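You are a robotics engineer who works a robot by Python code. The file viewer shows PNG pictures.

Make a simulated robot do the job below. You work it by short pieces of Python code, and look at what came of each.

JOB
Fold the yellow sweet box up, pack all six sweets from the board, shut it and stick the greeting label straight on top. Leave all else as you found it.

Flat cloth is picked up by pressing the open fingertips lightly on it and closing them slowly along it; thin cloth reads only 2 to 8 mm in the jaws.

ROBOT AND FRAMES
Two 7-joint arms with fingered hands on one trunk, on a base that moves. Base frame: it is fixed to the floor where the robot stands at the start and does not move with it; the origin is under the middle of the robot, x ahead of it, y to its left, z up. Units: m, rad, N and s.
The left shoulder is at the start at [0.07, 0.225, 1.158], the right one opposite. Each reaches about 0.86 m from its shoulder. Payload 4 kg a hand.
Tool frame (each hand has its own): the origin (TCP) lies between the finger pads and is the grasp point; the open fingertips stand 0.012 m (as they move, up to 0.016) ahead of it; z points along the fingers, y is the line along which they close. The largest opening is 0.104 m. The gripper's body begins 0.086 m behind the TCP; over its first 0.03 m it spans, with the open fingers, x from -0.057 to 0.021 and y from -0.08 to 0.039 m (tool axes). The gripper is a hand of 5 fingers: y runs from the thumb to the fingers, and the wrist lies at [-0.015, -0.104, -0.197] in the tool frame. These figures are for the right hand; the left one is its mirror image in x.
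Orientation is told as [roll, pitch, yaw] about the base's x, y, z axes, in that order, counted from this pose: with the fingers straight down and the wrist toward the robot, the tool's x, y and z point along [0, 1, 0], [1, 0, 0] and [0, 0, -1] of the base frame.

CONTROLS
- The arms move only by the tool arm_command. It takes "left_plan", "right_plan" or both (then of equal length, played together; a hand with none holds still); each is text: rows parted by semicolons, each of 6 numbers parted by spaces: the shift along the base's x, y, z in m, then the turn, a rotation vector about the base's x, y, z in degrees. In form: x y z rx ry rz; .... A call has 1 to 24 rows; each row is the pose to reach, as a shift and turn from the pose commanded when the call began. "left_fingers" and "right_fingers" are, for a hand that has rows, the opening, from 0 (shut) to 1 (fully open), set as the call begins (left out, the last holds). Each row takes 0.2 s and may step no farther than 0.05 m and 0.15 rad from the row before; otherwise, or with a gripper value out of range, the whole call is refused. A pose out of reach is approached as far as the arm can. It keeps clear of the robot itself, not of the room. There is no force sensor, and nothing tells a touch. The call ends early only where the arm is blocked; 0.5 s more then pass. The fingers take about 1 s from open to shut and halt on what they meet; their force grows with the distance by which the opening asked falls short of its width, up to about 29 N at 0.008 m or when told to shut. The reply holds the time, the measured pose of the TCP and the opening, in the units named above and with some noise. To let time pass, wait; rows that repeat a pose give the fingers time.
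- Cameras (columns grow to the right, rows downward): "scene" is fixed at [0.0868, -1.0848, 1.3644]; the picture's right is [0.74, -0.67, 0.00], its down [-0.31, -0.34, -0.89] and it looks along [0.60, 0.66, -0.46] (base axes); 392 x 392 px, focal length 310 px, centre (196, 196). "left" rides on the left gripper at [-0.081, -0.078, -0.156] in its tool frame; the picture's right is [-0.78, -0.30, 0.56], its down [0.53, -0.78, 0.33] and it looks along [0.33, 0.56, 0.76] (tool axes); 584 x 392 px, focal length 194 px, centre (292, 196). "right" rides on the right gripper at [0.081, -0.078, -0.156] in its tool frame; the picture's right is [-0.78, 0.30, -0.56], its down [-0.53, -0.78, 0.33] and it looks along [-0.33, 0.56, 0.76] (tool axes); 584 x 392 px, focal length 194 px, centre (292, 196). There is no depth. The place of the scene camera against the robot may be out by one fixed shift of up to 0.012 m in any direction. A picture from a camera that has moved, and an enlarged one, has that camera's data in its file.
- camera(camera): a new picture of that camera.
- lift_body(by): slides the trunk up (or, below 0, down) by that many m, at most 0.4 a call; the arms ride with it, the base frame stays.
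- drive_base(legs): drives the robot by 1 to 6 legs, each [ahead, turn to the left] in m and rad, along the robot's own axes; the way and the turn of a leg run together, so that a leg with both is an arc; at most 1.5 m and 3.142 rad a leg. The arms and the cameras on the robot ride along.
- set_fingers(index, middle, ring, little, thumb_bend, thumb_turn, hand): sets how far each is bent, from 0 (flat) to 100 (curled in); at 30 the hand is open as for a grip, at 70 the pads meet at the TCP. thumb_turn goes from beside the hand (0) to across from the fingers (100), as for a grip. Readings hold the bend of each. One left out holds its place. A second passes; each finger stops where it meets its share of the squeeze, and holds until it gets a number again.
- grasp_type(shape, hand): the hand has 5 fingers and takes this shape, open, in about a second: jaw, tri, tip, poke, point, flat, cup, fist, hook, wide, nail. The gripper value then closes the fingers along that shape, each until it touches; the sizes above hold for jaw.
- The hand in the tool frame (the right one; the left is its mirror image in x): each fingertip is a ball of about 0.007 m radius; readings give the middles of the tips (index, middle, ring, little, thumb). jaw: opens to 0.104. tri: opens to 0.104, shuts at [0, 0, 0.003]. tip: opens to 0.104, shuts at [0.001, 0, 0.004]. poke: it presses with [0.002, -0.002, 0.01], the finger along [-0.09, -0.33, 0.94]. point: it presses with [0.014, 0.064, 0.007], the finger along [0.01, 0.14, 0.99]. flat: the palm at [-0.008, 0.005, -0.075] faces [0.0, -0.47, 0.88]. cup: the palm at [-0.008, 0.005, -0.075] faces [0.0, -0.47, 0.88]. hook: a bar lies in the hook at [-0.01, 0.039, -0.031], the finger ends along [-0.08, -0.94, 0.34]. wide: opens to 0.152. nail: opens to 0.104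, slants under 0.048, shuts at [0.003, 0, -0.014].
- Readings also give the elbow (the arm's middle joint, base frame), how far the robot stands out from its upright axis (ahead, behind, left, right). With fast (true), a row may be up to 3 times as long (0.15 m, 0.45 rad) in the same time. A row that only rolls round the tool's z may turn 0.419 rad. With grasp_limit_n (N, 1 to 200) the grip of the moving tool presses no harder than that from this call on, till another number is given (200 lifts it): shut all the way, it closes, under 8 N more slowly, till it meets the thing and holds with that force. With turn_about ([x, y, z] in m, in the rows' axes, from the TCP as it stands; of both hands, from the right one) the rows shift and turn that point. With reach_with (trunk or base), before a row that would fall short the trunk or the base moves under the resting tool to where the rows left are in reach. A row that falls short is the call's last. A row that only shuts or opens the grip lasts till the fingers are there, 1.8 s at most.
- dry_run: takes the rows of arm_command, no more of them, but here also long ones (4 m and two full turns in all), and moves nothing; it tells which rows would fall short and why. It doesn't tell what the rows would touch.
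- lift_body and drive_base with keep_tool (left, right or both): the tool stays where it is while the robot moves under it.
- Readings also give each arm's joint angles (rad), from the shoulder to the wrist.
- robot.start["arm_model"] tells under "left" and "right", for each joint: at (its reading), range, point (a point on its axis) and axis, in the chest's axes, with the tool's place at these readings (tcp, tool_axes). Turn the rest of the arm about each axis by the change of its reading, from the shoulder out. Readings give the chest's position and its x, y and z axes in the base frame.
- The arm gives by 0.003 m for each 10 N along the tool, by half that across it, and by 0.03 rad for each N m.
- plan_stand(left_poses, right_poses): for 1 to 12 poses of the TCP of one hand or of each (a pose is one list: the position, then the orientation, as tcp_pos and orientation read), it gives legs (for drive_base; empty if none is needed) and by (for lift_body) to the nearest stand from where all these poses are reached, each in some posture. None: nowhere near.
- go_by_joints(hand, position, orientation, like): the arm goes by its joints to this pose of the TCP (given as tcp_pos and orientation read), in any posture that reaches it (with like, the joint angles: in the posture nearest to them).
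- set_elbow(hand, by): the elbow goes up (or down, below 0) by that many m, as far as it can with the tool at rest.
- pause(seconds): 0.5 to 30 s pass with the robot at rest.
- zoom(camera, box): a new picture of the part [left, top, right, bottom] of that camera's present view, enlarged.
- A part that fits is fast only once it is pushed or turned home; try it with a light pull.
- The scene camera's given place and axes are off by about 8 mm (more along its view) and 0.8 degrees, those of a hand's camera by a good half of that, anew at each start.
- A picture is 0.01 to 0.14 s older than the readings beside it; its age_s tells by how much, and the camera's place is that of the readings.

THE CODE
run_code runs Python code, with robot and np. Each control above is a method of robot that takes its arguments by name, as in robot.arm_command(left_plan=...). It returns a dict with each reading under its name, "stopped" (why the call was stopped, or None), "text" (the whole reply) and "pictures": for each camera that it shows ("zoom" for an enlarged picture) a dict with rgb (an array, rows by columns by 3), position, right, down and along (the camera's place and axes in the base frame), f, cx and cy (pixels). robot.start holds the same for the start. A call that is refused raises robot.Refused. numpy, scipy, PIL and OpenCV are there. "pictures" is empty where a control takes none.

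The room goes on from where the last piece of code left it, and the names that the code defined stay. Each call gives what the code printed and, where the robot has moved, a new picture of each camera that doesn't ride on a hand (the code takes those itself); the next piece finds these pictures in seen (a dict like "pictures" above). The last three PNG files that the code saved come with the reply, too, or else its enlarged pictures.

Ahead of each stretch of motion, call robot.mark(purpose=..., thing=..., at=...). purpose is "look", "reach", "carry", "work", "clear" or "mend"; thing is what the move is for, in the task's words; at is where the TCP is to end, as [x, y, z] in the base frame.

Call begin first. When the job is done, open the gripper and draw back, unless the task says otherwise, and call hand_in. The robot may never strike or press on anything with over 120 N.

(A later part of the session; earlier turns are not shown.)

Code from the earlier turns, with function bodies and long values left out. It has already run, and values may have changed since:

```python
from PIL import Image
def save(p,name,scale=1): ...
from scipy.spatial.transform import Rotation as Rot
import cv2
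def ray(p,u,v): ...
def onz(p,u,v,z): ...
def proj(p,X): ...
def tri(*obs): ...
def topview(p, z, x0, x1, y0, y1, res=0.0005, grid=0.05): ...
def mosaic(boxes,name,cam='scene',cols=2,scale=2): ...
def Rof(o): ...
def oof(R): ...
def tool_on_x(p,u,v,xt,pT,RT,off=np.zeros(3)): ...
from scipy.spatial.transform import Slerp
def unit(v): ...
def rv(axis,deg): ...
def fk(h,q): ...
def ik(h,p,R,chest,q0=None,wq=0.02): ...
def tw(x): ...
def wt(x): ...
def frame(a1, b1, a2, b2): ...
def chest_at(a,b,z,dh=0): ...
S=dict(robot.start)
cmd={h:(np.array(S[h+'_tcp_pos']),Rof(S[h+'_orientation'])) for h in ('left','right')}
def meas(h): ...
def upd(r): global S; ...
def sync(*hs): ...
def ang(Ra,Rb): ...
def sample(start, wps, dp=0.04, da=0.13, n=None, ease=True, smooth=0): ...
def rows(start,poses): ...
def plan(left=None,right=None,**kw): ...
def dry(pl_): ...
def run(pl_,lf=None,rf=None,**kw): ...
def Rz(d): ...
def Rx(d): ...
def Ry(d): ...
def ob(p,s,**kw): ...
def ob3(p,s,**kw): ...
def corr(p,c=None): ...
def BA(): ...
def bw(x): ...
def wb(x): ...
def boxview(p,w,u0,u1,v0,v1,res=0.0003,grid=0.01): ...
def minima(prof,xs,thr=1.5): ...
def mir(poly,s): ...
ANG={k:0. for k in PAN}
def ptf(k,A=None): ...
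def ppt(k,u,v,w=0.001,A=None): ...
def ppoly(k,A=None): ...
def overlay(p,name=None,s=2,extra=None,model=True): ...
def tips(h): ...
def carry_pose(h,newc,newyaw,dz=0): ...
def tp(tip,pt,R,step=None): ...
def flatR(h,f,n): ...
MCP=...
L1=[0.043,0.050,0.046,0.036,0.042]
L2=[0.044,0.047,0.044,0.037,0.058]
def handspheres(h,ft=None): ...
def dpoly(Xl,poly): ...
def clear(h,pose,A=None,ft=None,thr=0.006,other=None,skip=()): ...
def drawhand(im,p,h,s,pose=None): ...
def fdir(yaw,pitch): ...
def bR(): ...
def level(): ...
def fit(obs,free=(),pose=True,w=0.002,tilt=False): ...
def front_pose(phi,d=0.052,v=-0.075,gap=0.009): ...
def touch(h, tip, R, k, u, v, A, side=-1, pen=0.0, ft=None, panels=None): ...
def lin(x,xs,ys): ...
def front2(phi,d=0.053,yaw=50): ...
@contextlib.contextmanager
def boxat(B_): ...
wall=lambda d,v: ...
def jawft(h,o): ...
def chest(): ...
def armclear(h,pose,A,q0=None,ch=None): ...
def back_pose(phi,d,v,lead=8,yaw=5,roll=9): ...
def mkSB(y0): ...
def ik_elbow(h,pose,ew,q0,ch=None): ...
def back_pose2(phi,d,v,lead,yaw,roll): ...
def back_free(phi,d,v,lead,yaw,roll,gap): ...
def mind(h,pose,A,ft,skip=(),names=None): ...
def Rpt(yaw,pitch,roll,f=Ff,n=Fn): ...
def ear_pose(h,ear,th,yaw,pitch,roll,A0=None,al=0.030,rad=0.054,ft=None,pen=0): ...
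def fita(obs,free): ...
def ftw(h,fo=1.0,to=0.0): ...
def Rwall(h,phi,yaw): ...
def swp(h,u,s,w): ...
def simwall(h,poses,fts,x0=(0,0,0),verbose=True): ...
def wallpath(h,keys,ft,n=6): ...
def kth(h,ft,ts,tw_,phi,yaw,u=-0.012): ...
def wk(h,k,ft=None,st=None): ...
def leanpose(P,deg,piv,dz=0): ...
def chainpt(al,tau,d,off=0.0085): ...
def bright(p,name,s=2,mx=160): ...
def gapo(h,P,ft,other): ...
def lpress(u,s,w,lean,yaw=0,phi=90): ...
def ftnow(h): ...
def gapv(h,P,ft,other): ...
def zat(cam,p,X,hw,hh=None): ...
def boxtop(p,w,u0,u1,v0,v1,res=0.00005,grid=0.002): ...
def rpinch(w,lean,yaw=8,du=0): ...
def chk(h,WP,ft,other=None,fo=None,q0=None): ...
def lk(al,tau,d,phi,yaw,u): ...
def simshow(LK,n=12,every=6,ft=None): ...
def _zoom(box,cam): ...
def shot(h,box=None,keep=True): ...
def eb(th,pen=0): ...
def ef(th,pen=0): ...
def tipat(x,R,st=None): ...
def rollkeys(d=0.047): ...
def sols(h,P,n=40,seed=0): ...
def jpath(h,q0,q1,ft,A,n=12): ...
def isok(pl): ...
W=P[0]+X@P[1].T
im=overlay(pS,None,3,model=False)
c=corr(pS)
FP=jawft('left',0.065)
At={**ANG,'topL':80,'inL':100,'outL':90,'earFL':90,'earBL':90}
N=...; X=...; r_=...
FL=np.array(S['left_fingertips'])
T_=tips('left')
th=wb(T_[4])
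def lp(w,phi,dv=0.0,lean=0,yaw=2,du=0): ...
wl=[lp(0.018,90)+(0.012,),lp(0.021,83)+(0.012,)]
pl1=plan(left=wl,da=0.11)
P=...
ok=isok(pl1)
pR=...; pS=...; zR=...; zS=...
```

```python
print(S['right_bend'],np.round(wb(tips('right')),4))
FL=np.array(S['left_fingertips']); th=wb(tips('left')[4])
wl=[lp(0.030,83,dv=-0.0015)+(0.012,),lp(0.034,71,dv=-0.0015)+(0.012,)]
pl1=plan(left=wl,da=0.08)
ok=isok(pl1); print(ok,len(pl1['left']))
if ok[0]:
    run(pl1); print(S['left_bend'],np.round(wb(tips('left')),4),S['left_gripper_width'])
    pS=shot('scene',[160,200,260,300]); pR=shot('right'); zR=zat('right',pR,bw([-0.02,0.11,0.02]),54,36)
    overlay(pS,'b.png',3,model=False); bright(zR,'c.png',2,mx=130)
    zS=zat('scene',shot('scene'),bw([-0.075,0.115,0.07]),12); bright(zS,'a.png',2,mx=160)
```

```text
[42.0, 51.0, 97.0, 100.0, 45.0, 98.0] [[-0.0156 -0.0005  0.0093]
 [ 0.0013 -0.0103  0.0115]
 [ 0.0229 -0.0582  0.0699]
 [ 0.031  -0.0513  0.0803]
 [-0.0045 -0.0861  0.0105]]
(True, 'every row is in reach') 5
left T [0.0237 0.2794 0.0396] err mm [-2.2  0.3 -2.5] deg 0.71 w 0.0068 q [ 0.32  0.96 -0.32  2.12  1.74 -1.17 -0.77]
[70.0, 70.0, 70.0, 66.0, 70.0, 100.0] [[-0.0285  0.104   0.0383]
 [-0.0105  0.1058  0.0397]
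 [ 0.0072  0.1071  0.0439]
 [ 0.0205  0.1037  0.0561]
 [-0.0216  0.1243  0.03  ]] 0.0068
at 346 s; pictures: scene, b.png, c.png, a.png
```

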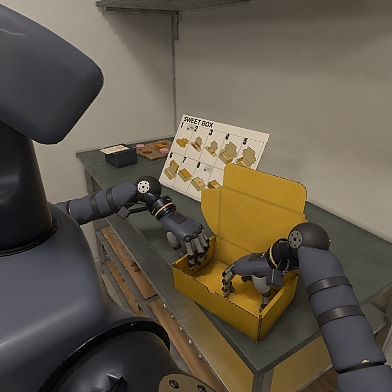

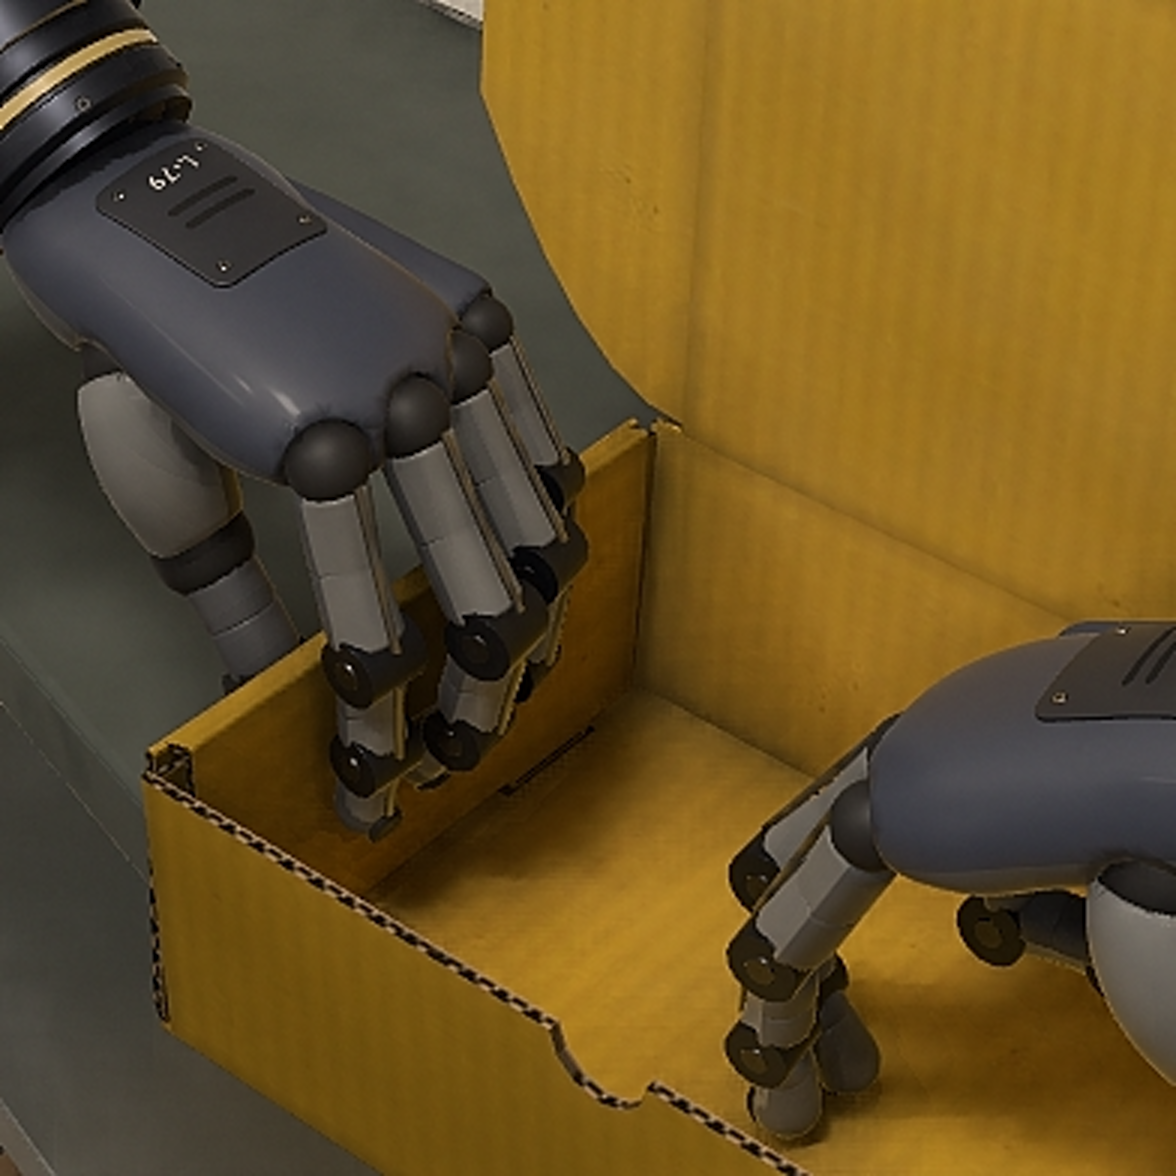

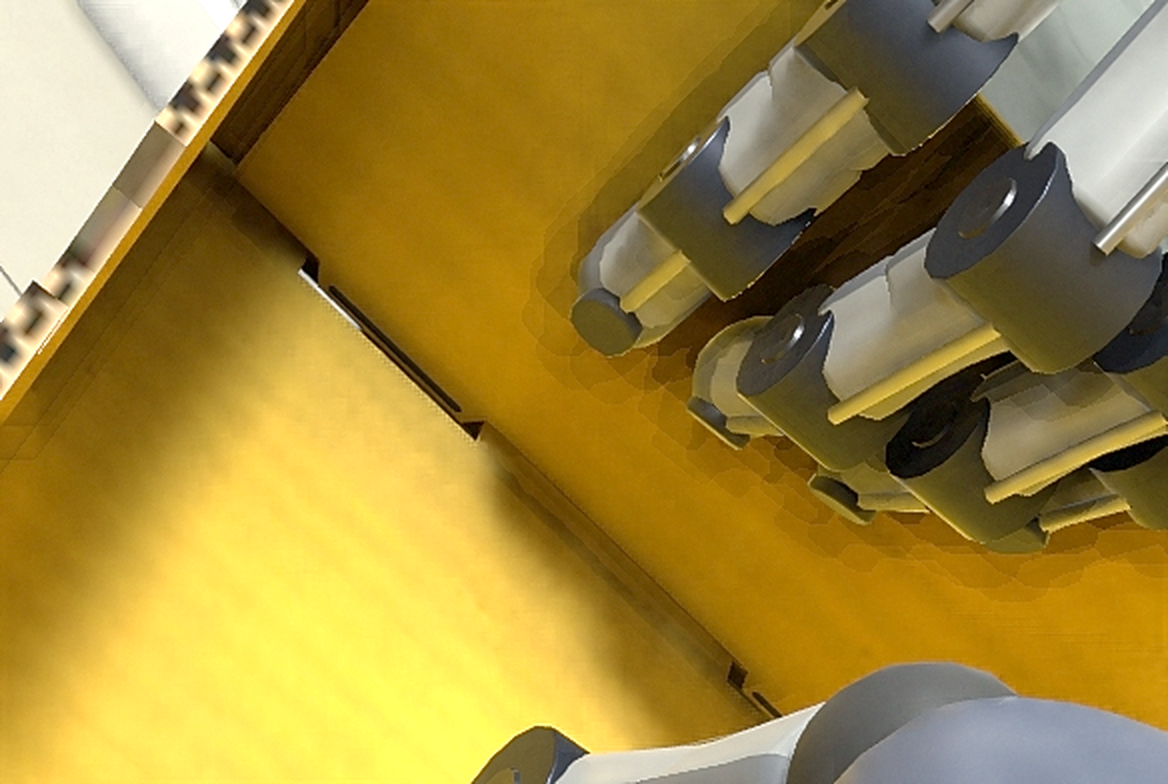

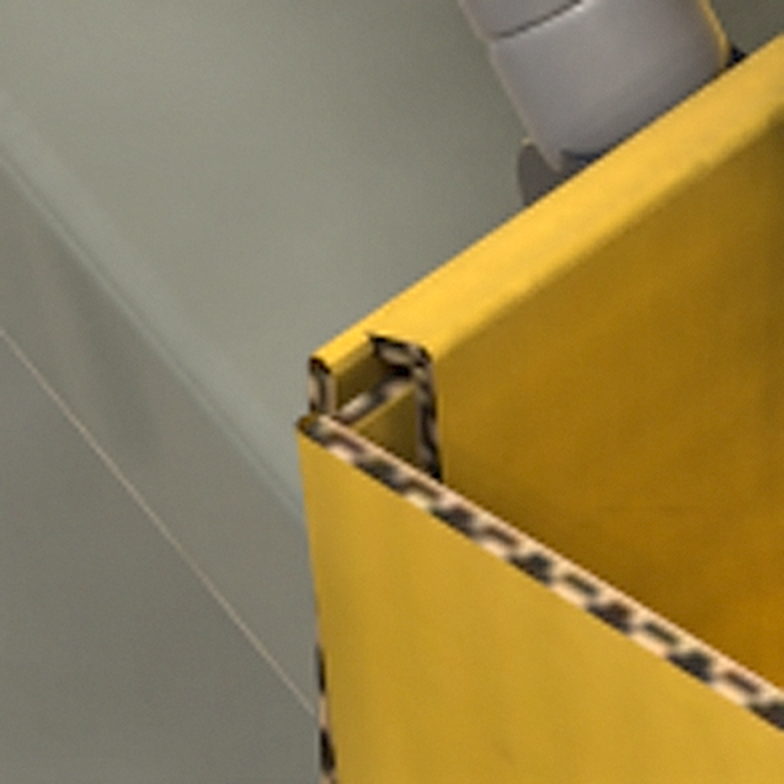

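```python
def onu(p,uv,s,u):
    o,d=ray(corr(p),uv[0]/s,uv[1]/s); ob=wb(o); db=d@bR(); return ob+db*(u-ob[0])/db[0]
P=meas('left')
for nm,uv,u in [('iMCP',(330,460),-0.030),('iPIP',(372,662),-0.029),('iDIP',(374,762),-0.029),('itip',(366,810),-0.0285),('mMCP',(416,408),-0.012),('mPIP',(497,640),-0.011),('mDIP',(467,738),-0.011),('rMCP',(462,362),0.005),('rPIP',(550,565),0.006),('lMCP',(487,318),0.02),('lPIP',(560,478),0.02)]:
    x=onu(pS,uv,3,u); print(nm,np.round(x,4),np.round((bw(x)-P[0])@P[1],4))
print(S['left_fingertips'])
```

```text
iMCP [-0.03    0.1143  0.1209] [-0.0077  0.0249 -0.0774]
iPIP [-0.029   0.1038  0.0752] [-0.0069  0.0202 -0.0307]
iDIP [-0.029   0.1033  0.0494] [-0.0068  0.0125 -0.0061]
itip [-0.0285  0.1061  0.0348] [-0.0062  0.0052  0.0069]
mMCP [-0.012   0.1073  0.1277] [ 0.0101  0.0342 -0.0815]
mPIP [-0.011   0.0855  0.08  ] [ 0.0107  0.0396 -0.0294]
mDIP [-0.011   0.0933  0.0504] [ 0.011   0.0228 -0.0038]
rMCP [0.005  0.1099 0.1294] [ 0.0271  0.0327 -0.0838]
rPIP [0.006  0.0859 0.0895] [ 0.0276  0.0427 -0.0383]
lMCP [0.02   0.1161 0.1303] [ 0.0423  0.0274 -0.0866]
lPIP [0.02   0.0953 0.0996] [ 0.0419  0.0374 -0.0508]
[[-0.0062, 0.0083, 0.0042], [0.0118, 0.0075, 0.0024], [0.0295, 0.008, -0.0019], [0.0427, 0.0155, -0.0123], [0.0012, -0.0134, 0.0056]]
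at 346 s; pictures: none, as the robot has not moved
```

```python
FL=np.array(S['left_fingertips']); T_=tips('left'); pin=wb((T_[0]+T_[4])/2); print(pin)
def lpinch(w,lean,yaw=2,du=0,dv=0,phi=90):
    R=rv(bR()@np.array([0,-1.,0]),lean)@Rwall('left',phi,yaw); return tp((FL[0]+FL[4])/2,bw([pin[0]+du,pin[1]+dv,w]),R)
PU=lpinch(0.0635,24,dv=0.0005)
pl1=plan(left=[PU+(0.012,)],da=0.12)
for P in pl1['left']: print(np.round(wb(P[0]+FL@P[1].T),3).tolist(),clear('left',P,At,FL,thr=0.003,skip=('inL','outL','earFL','earBL')),gapo('left',P,FL,meas('right')))
ok=isok(pl1); print(ok)
r=robot.dry_run(left_plan=rows(cmd['left'],[PU,lpinch(0.055,2),lpinch(0.012,0)])); print(r['text'][:100])
if ok[0]:
    robot.mark(purpose='work',thing='top of the left side wall',at=[float(x) for x in PU[0]])
    upd(robot.set_fingers(thumb_bend=66,hand='left')); print(S['left_bend'],S['left_fingertips'])
    run(pl1); print(S['left_bend'],np.round(wb(tips('left')),4),S['left_gripper_width'])
    pS=shot('scene',[160,200,260,300]); pR=shot('right'); zR=zat('right',pR,bw([-0.02,0.11,0.02]),54,36)
    overlay(pS,'b.png',3,model=True); bright(zR,'c.png',2,mx=130)
```

```text
[-0.025   0.1142  0.0341]
[[-0.027, 0.103, 0.043], [-0.009, 0.105, 0.045], [0.009, 0.107, 0.05], [0.021, 0.103, 0.063], [-0.02, 0.124, 0.036]] lit-topL 2 mid1-mid1 54
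[[-0.027, 0.103, 0.047], [-0.01, 0.105, 0.051], [0.007, 0.106, 0.058], [0.019, 0.102, 0.071], [-0.02, 0.124, 0.042]] lit-topL 1 mid1-mid1 54
[[-0.028, 0.103, 0.052], [-0.01, 0.105, 0.057], [0.006, 0.106, 0.065], [0.017, 0.101, 0.079], [-0.02, 0.125, 0.048]] ring-topL 1 mid1-mid1 55
[[-0.028, 0.103, 0.056], [-0.011, 0.105, 0.063], [0.004, 0.106, 0.072], [0.014, 0.1, 0.087], [-0.021, 0.125, 0.055]] ring-topL -3 mid1-mid1 55
[[-0.028, 0.104, 0.061], [-0.012, 0.105, 0.069], [0.003, 0.106, 0.079], [0.011, 0.099, 0.094], [-0.021, 0.125, 0.061]] mid-topL -1 mid1-mid1 56
[[-0.028, 0.104, 0.063], [-0.013, 0.105, 0.072], [0.002, 0.105, 0.083], [0.01, 0.098, 0.098], [-0.022, 0.126, 0.064]] mid-topL -2 mid1-mid1 57
(True, 'every row is in reach')
every row is in reach
left fingertips at the last pose, as now bent (base frame): [[0.477, -0.627, 0
[69.0, 70.0, 69.0, 66.0, 68.0, 100.0] [[-0.0062, 0.0083, 0.0042], [0.013, 0.0086, 0.0023], [0.0301, 0.0103, -0.0007], [0.0427, 0.0155, -0.0123], [0.0008, -0.018, 0.0046]]
left T [0.0203 0.2795 0.0696] err mm [-1.6  1.8  0.6] deg 0.46 w 0.0126 q [ 0.48  1.   -0.44  2.47  1.18 -1.26 -0.45]
[68.0, 70.0, 70.0, 66.0, 69.0, 100.0] [[-0.029   0.105   0.0633]
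 [-0.0126  0.1058  0.0729]
 [ 0.0007  0.1071  0.0843]
 [ 0.0086  0.1005  0.0987]
 [-0.0237  0.1324  0.0655]] 0.0126
at 349 s; pictures: scene, b.png, c.png
```

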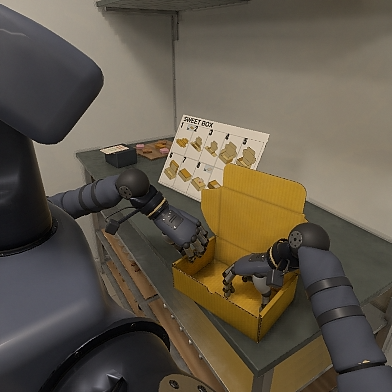

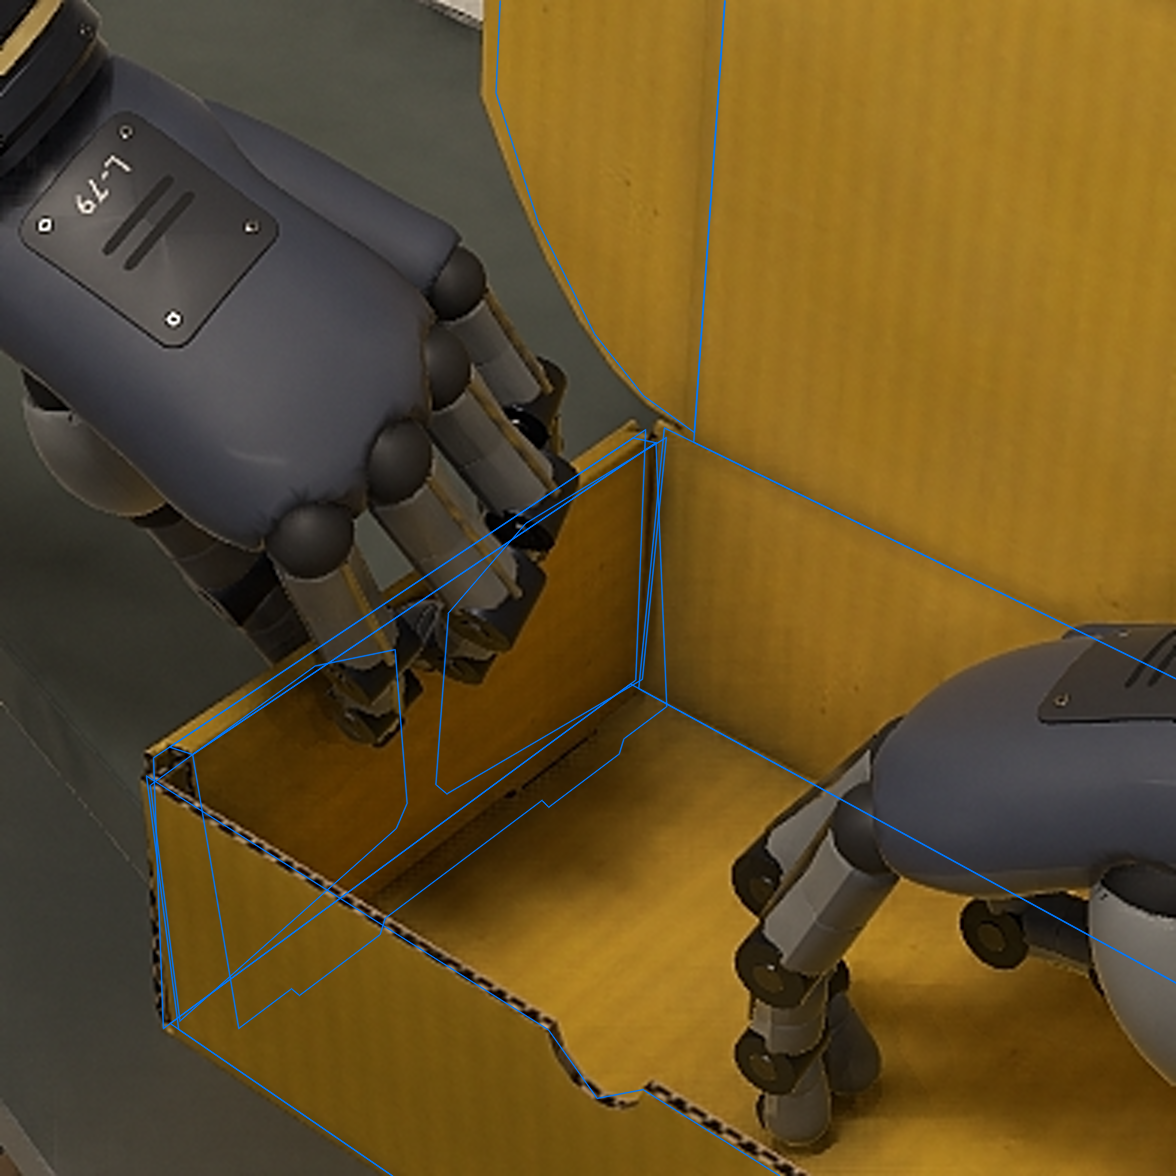

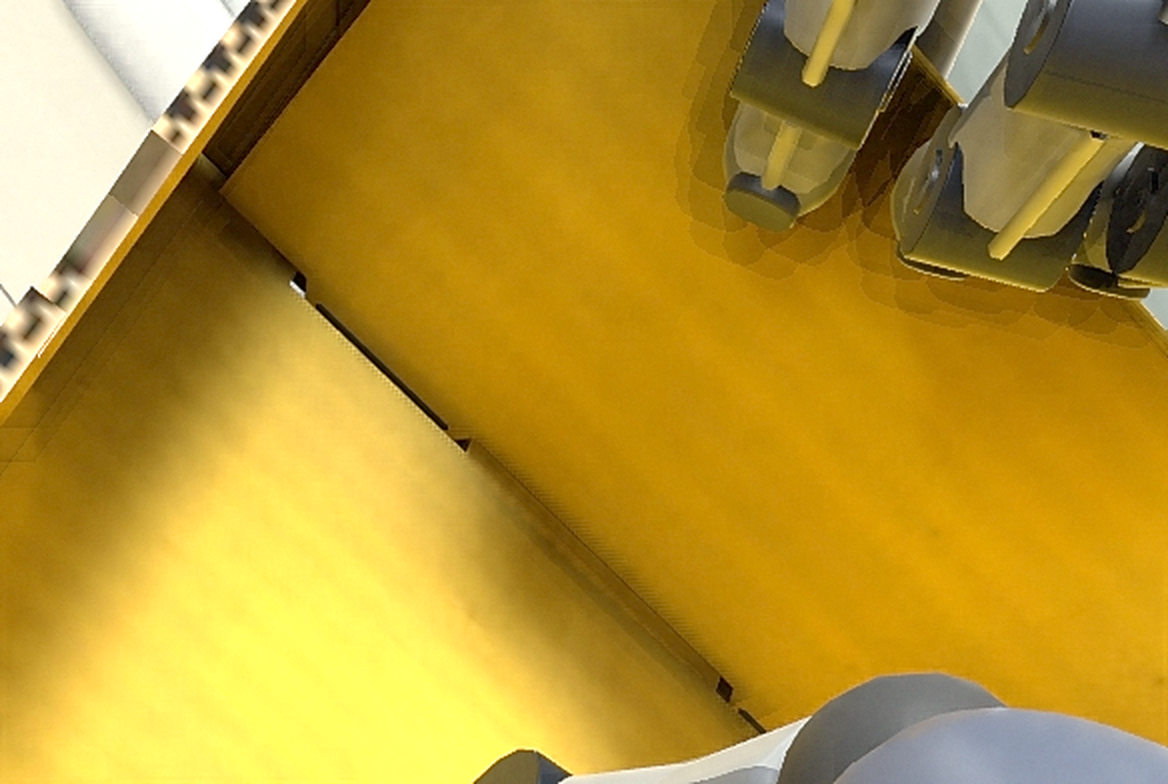

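```python
upd(robot.set_fingers(ring=100,little=100,thumb_bend=70,hand='left')); print(S['left_bend'],S['left_fingertips'])
print(np.round(wb(tips('left')),4))
pS=shot('scene',[160,200,260,300]); overlay(pS,'b.png',3,model=False)
```

```text
[66.0, 67.0, 86.0, 83.0, 70.0, 100.0] [[-0.0082, 0.0106, 0.005], [0.0128, 0.0104, 0.0029], [0.0233, -0.0239, -0.0318], [0.0342, -0.0172, -0.031], [0.0, -0.0096, 0.0026]]
[[-0.031   0.106   0.0612]
 [-0.0127  0.107   0.0718]
 [-0.0186  0.1415  0.1073]
 [-0.0081  0.1352  0.1111]
 [-0.0252  0.1265  0.0665]]
at 350 s; pictures: scene, b.png
```

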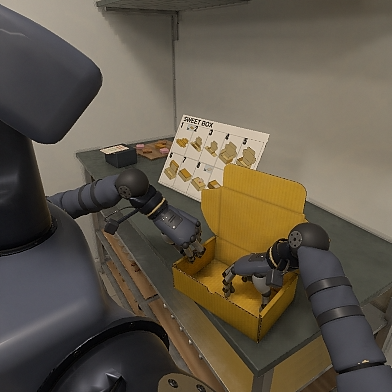

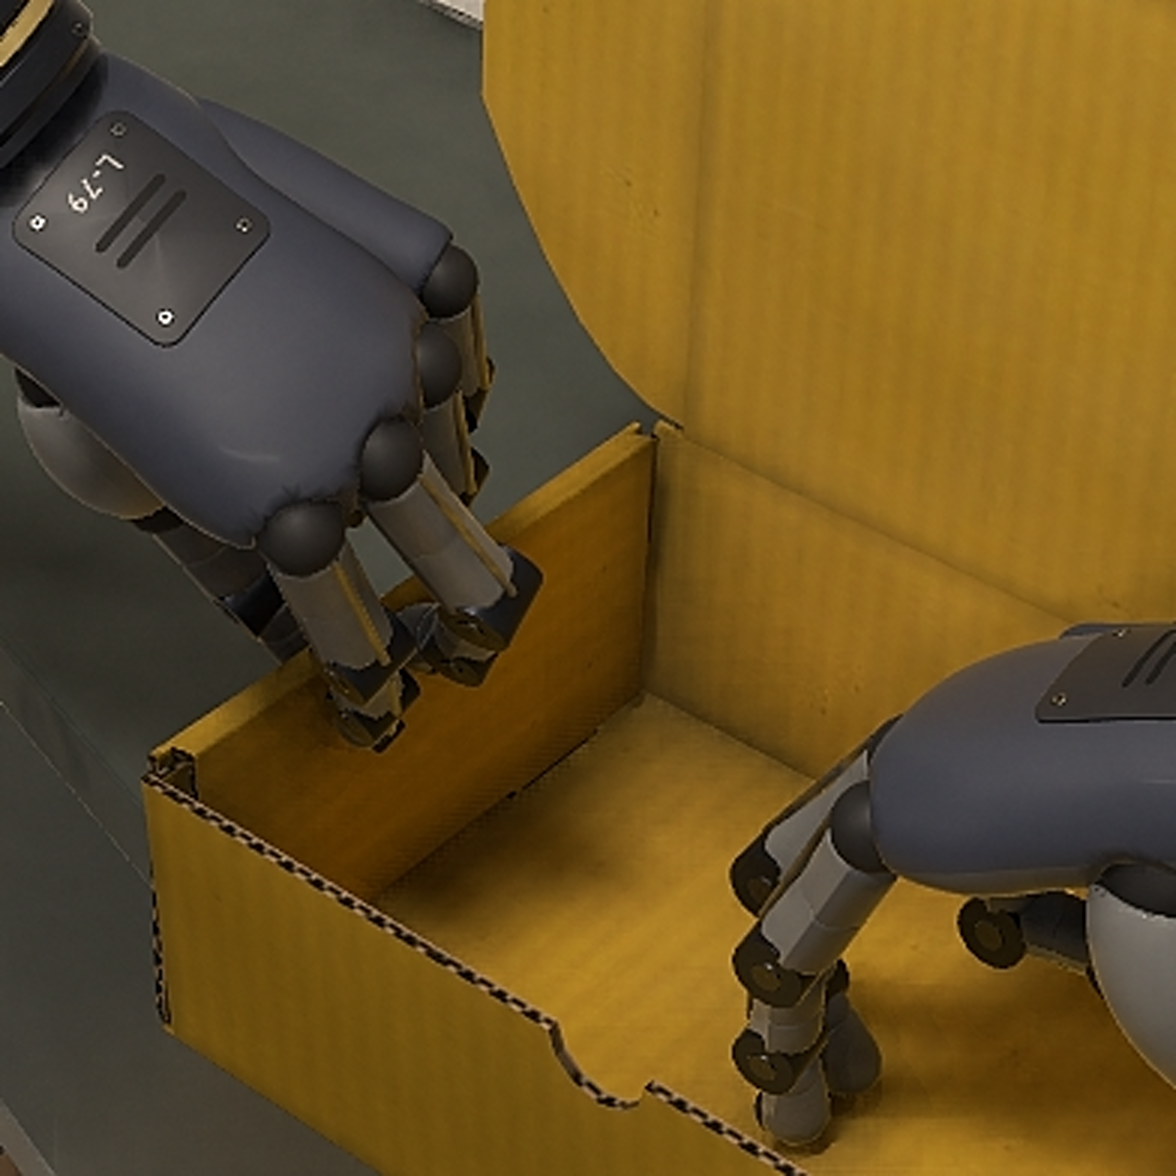

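```python
wl=[lpinch(0.056,3,dv=0.0005)+(0.012,),lpinch(0.040,0,dv=0.0005)+(0.008,),lpinch(0.017,0,dv=0.0005)+(0.008,)]
pl1=plan(left=wl,da=0.11); ok=isok(pl1); print(ok,len(pl1['left']))
if ok[0]:
    robot.mark(purpose='work',thing='press the top of the left wall down so its tabs click in',at=[float(x) for x in lpinch(0.037,0)[0]])
    run(pl1); print(S['left_bend'],np.round(wb(tips('left')),4),S['left_gripper_width'])
    pS=shot('scene',[160,200,260,300]); pR=shot('right'); zR=zat('right',pR,bw([-0.02,0.11,0.02]),54,36)
    overlay(pS,'b.png',3,model=False); bright(zR,'c.png',2,mx=130)
    zS=zat('scene',shot('scene'),bw([-0.075,0.115,0.07]),12); bright(zS,'a.png',2,mx=160)
```

```text
(True, 'every row is in reach') 10
left T [0.0246 0.2798 0.0393] err mm [ 0.6  1.5 17.4] deg 2.42 w 0.0069 q [ 0.59  0.9  -0.53  2.18  1.46 -1.41 -0.48]
[68.0, 70.0, 98.0, 93.0, 70.0, 100.0] [[-0.0268  0.1046  0.0352]
 [-0.0084  0.1051  0.0364]
 [ 0.0004  0.1272  0.1006]
 [ 0.0097  0.1338  0.0953]
 [-0.019   0.1245  0.0356]] 0.0069
at 352 s; pictures: scene, b.png, c.png, a.png
```

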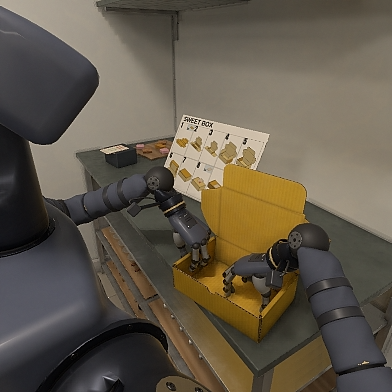

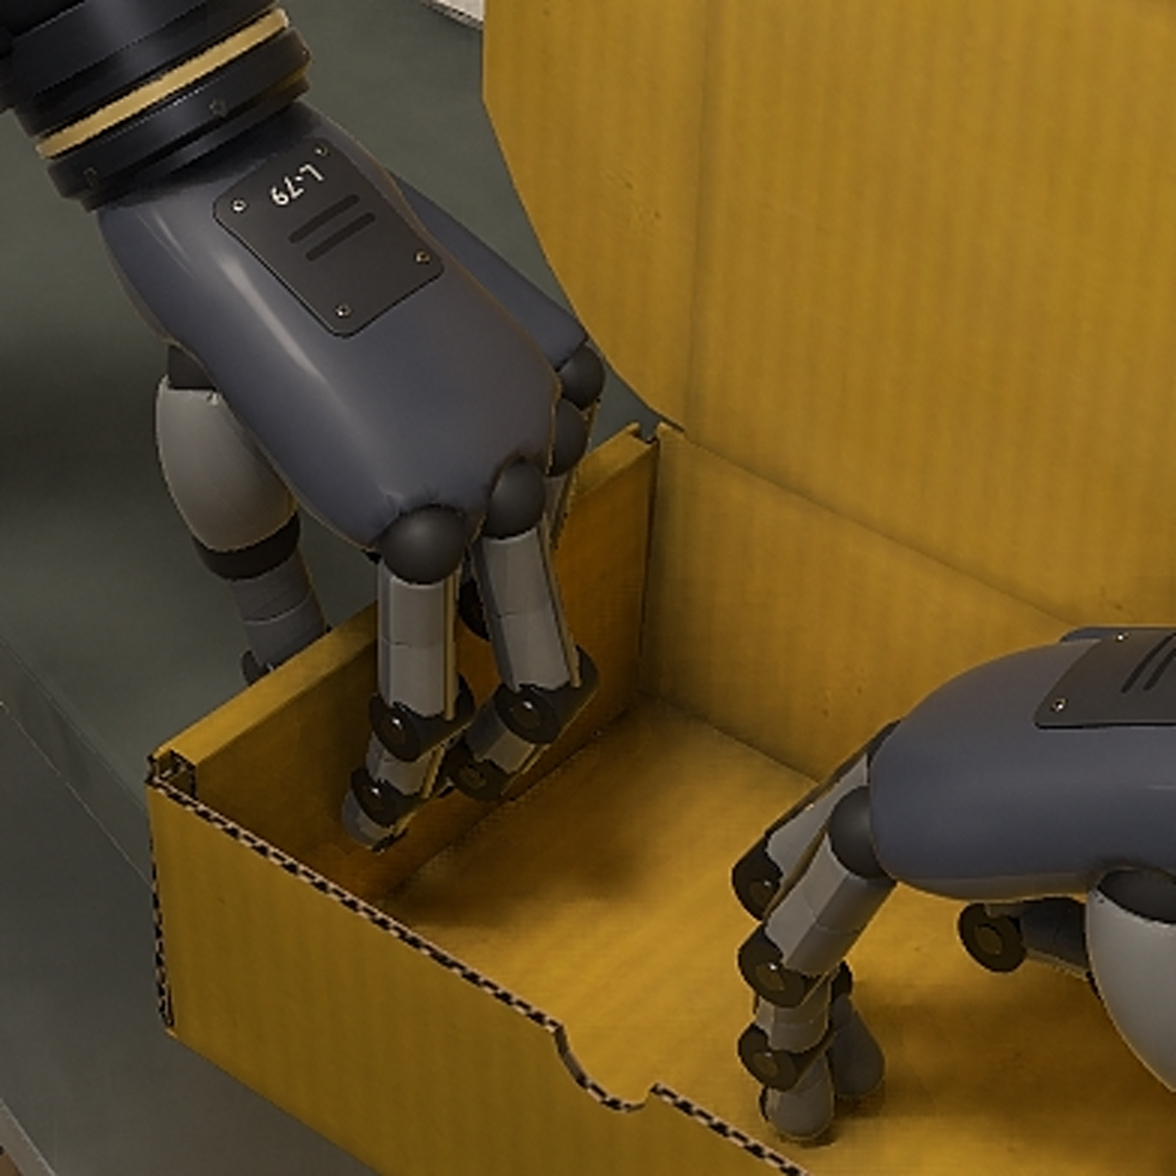

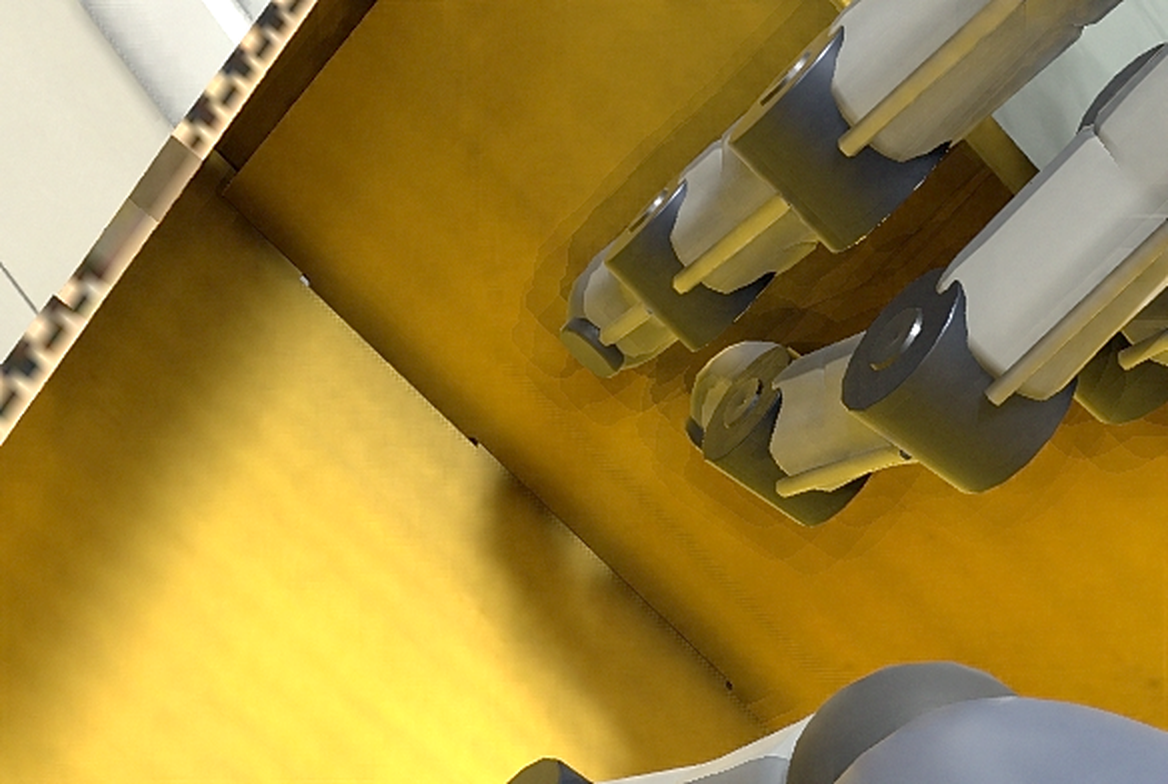

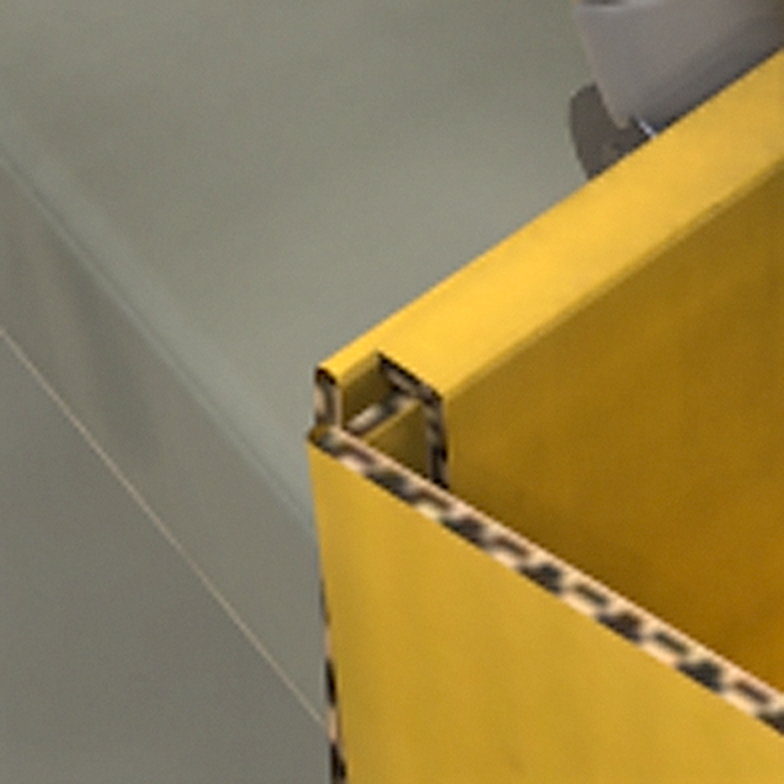

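```python
ANG.update(outL=90,topL=89,inL=91,earFL=90,earBL=90,outR=90,topR=89,inR=91)
pS2=shot('scene',[130,150,330,350]); pR=shot('right'); pL=shot('left')
overlay(pS2,'a.png',3); overlay(pR,'b.png',2); overlay(pL,'c.png',2)
print(ANG)
```

```text
{'base': 0.0, 'front': np.float64(84.83249936081619), 'back': np.float64(85.36810605148375), 'lid': np.float64(2.66100527256515), 'tuck': np.float64(2.4124337727568057), 'earFL': 90, 'earBL': 90, 'outL': 90, 'topL': 89, 'inL': 91, 'flapL': np.float64(0.36371992810212483), 'earFR': 90, 'earBR': 90, 'outR': 90, 'topR': 89, 'inR': 91, 'flapR': np.float64(8.085628168109125)}
at 352 s; pictures: a.png, b.png, c.png
```

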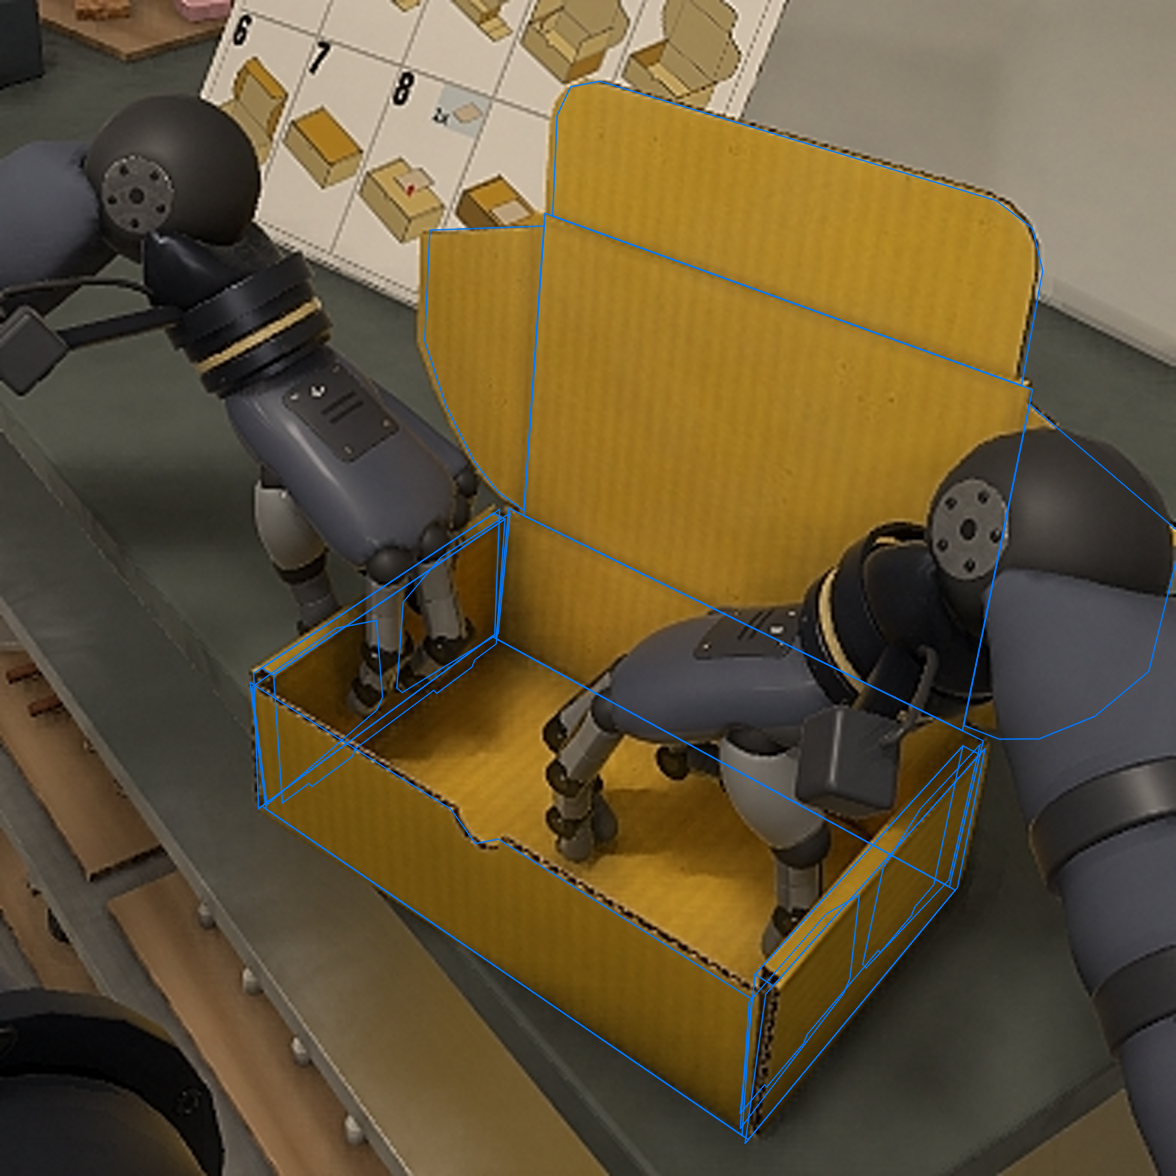

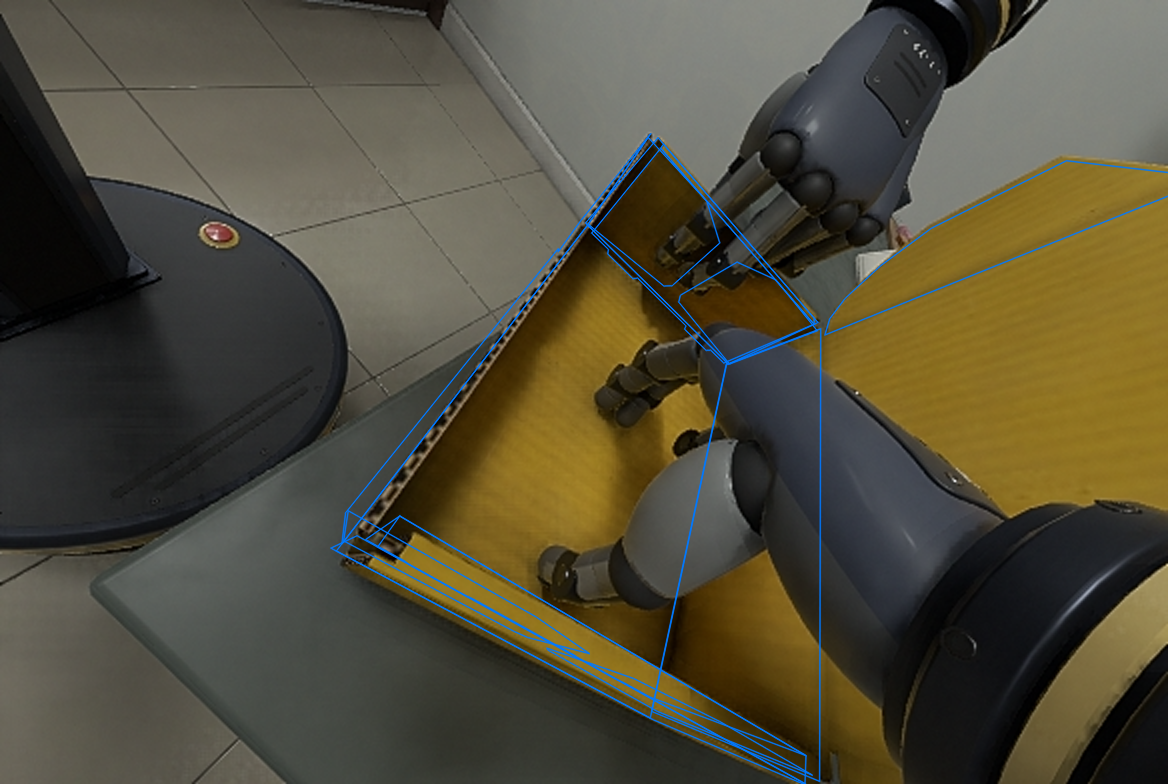

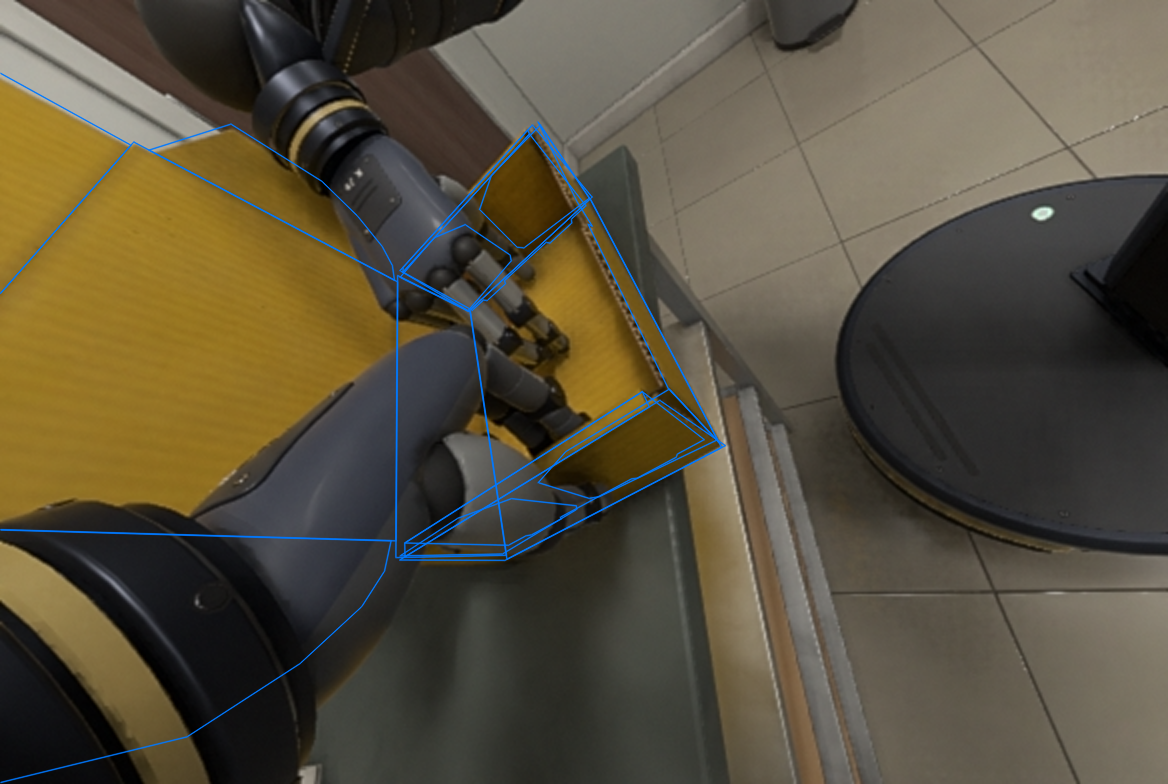

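```python
fit([(pS2,3,{'frontR':(762,985),'cutFR':(755,1136),'frontL':(252,681),'cutFL':(262,807),'flapL':(422,233),'flapL2':(419,341),'lidLf':(544,213),'lidRf':(1026,384),'cutLidL':(515,509)}),(pR,2,{'flapL':(1063,157),'frontL':(648,135)}),(pL,2,{'flapR':(232,127),'lidRf':(130,146),'cutFL':(722,445),'frontL':(665,388),'frontR':(533,126)})],free=['front','back','lid','flapR'])
def ppose(k,A,pt,z,y,tip=None):
    Rp,t=ptf(k,A); R=bR()@Rp@frame([0,0,1],z,[0,1,0],y); p=bw(Rp@np.array(pt)+t)
    return (p if tip is None else p-R@tip,R)
def tuckp(g,A=None,pitch=22,h=0.038,V=-0.084,dz=0):
    A={**(A or ANG),'tuck':g}; z=np.array([-np.sin(np.radians(pitch)),np.cos(np.radians(pitch)),0])
    return ppose('tuck',A,np.array([0.2968+h,V,0.001])+z*dz,z,[0,0,-1]),A
J0=jawft('right',0.02); J5=jawft('right',0.5)
q=chk('right',[tuckp(g) for g in (2,20,40,60,80,100,112)],J0,q0=[0.9,0.5,-0.9,1.9,1.4,-1.4,-2])
print(np.round(wb(cmd['right'][0]),3), S['right_joint angles'])
Rc=cmd['right'][1]; Pp=tuckp(2,dz=-0.05)[0]
sl=Slerp([0,1],Rot.from_matrix([Rc,Pp[1]]))
W1=[(bw([-0.018,-0.042,0.105]),Rc)]
W2=[(bw([-0.02,-0.10,0.20]),sl(0.35).as_matrix()),(bw([0.02,-0.175,0.275]),sl(0.75).as_matrix()),(bw([0.07,-0.175,0.295]),Pp[1]),Pp,tuckp(2)[0]+(0.025,)]
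pl1=plan(right=W1+W2)
for P in pl1['right']: print(np.round(wb(P[0]),3),clear('right',P,ANG,J5,thr=0.01))
r=robot.dry_run(right_plan=rows(cmd['right'],[w[:2] for w in W1+W2]+[tuckp(g)[0] for g in (20,40,60,80,100,112)])); print(r['text'][:300])
```

```text
box in table [0.0786 0.1779 0.    ] yaw rel 17.08 tilt [0. 0. 0.] {'front': 84.5, 'back': 84.4, 'lid': 4.3, 'flapR': 10.7} res mm [('frontR', 2.0), ('cutFR', 3.0), ('frontL', 0.3), ('cutFL', 1.0), ('flapL', 1.4), ('flapL2', 0.4), ('lidLf', 2.4), ('lidRf', 1.2), ('cutLidL', 1.0), ('flapL', 0.7), ('frontL', 1.7), ('flapR', 1.9), ('lidRf', 0.8), ('cutFL', 2.4), ('frontL', 0.1), ('frontR', 0.4)]
[ 0.094 -0.078  0.264] [ 2.09  0.81 -2.13  1.9  -0.14  0.09 -2.98] 0.0 (np.float64(0.148), 'flapR') | lit-lid 4, ind-tuck -0 
[ 0.08  -0.078  0.264] [ 1.78  0.93 -1.83  2.01 -0.56 -0.07 -2.98] 0.0 (np.float64(0.141), 'flapR') | lit-lid 4, ind-tuck -0 
[ 0.066 -0.078  0.259] [ 1.55  0.96 -1.7   2.04 -1.36 -0.28 -2.61] 0.0 (np.float64(0.133), 'flapR') | lit-lid 4, ind-tuck -0 
[ 0.054 -0.078  0.25 ] [ 1.47  0.93 -1.76  1.99 -1.73 -0.59 -2.61] 0.0 (np.float64(0.124), 'flapR') | lit-lid 4, ind-tuck -0 
[ 0.046 -0.078  0.238] [ 1.39  0.86 -1.79  1.85 -1.99 -0.88 -2.7 ] 0.0 (np.float64(0.108), 'flapR') | lit-lid 4, ind-tuck -0 
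[ 0.043 -0.078  0.223] [ 1.33  0.76 -1.79  1.66 -2.2  -1.15 -2.81] 0.0 (np.float64(0.09), 'flapR') | lit-lid 4, ind-tuck -0 
[ 0.044 -0.078  0.214] [ 1.31  0.69 -1.78  1.52 -2.32 -1.31 -2.88] 0.0 (np.float64(0.084), 'flapR') | lit-lid 4, ind-tuck -0 
[-0.007 -0.045  0.007] [0.894, 0.36, -0.897, 1.744, 1.401, -1.497, -0.703]
[-0.01  -0.044  0.027] 
[-0.014 -0.043  0.066] 
[-0.018 -0.042  0.105] 
[-0.018 -0.053  0.123] 
[-0.019 -0.064  0.141] 
[-0.019 -0.075  0.159] 
[-0.02  -0.086  0.177] 
[-0.02  -0.097  0.194] 
[-0.015 -0.108  0.208] 
[-0.009 -0.121  0.221] 
[-0.002 -0.133  0.233] 
[ 0.004 -0.145  0.245] 
[ 0.011 -0.158  0.258] 
[ 0.017 -0.17   0.27 ] 
[ 0.028 -0.175  0.278] 
[ 0.041 -0.175  0.283] 
[ 0.054 -0.175  0.289] 
[ 0.067 -0.175  0.294] 
[ 0.08  -0.147  0.284] 
[ 0.085 -0.118  0.273] 
[ 0.086 -0.095  0.264] 
[ 0.086 -0.084  0.259] 
every row is in reach
right fingertips at the last pose, as now bent (base frame): [[0.562, -0.801, 1.07], [0.576, -0.806, 1.072], [0.597, -0.865, 1.016], [0.6, -0.877, 1.023], [0.594, -0.799, 0.987]]
at 352 s; pictures: scene
```

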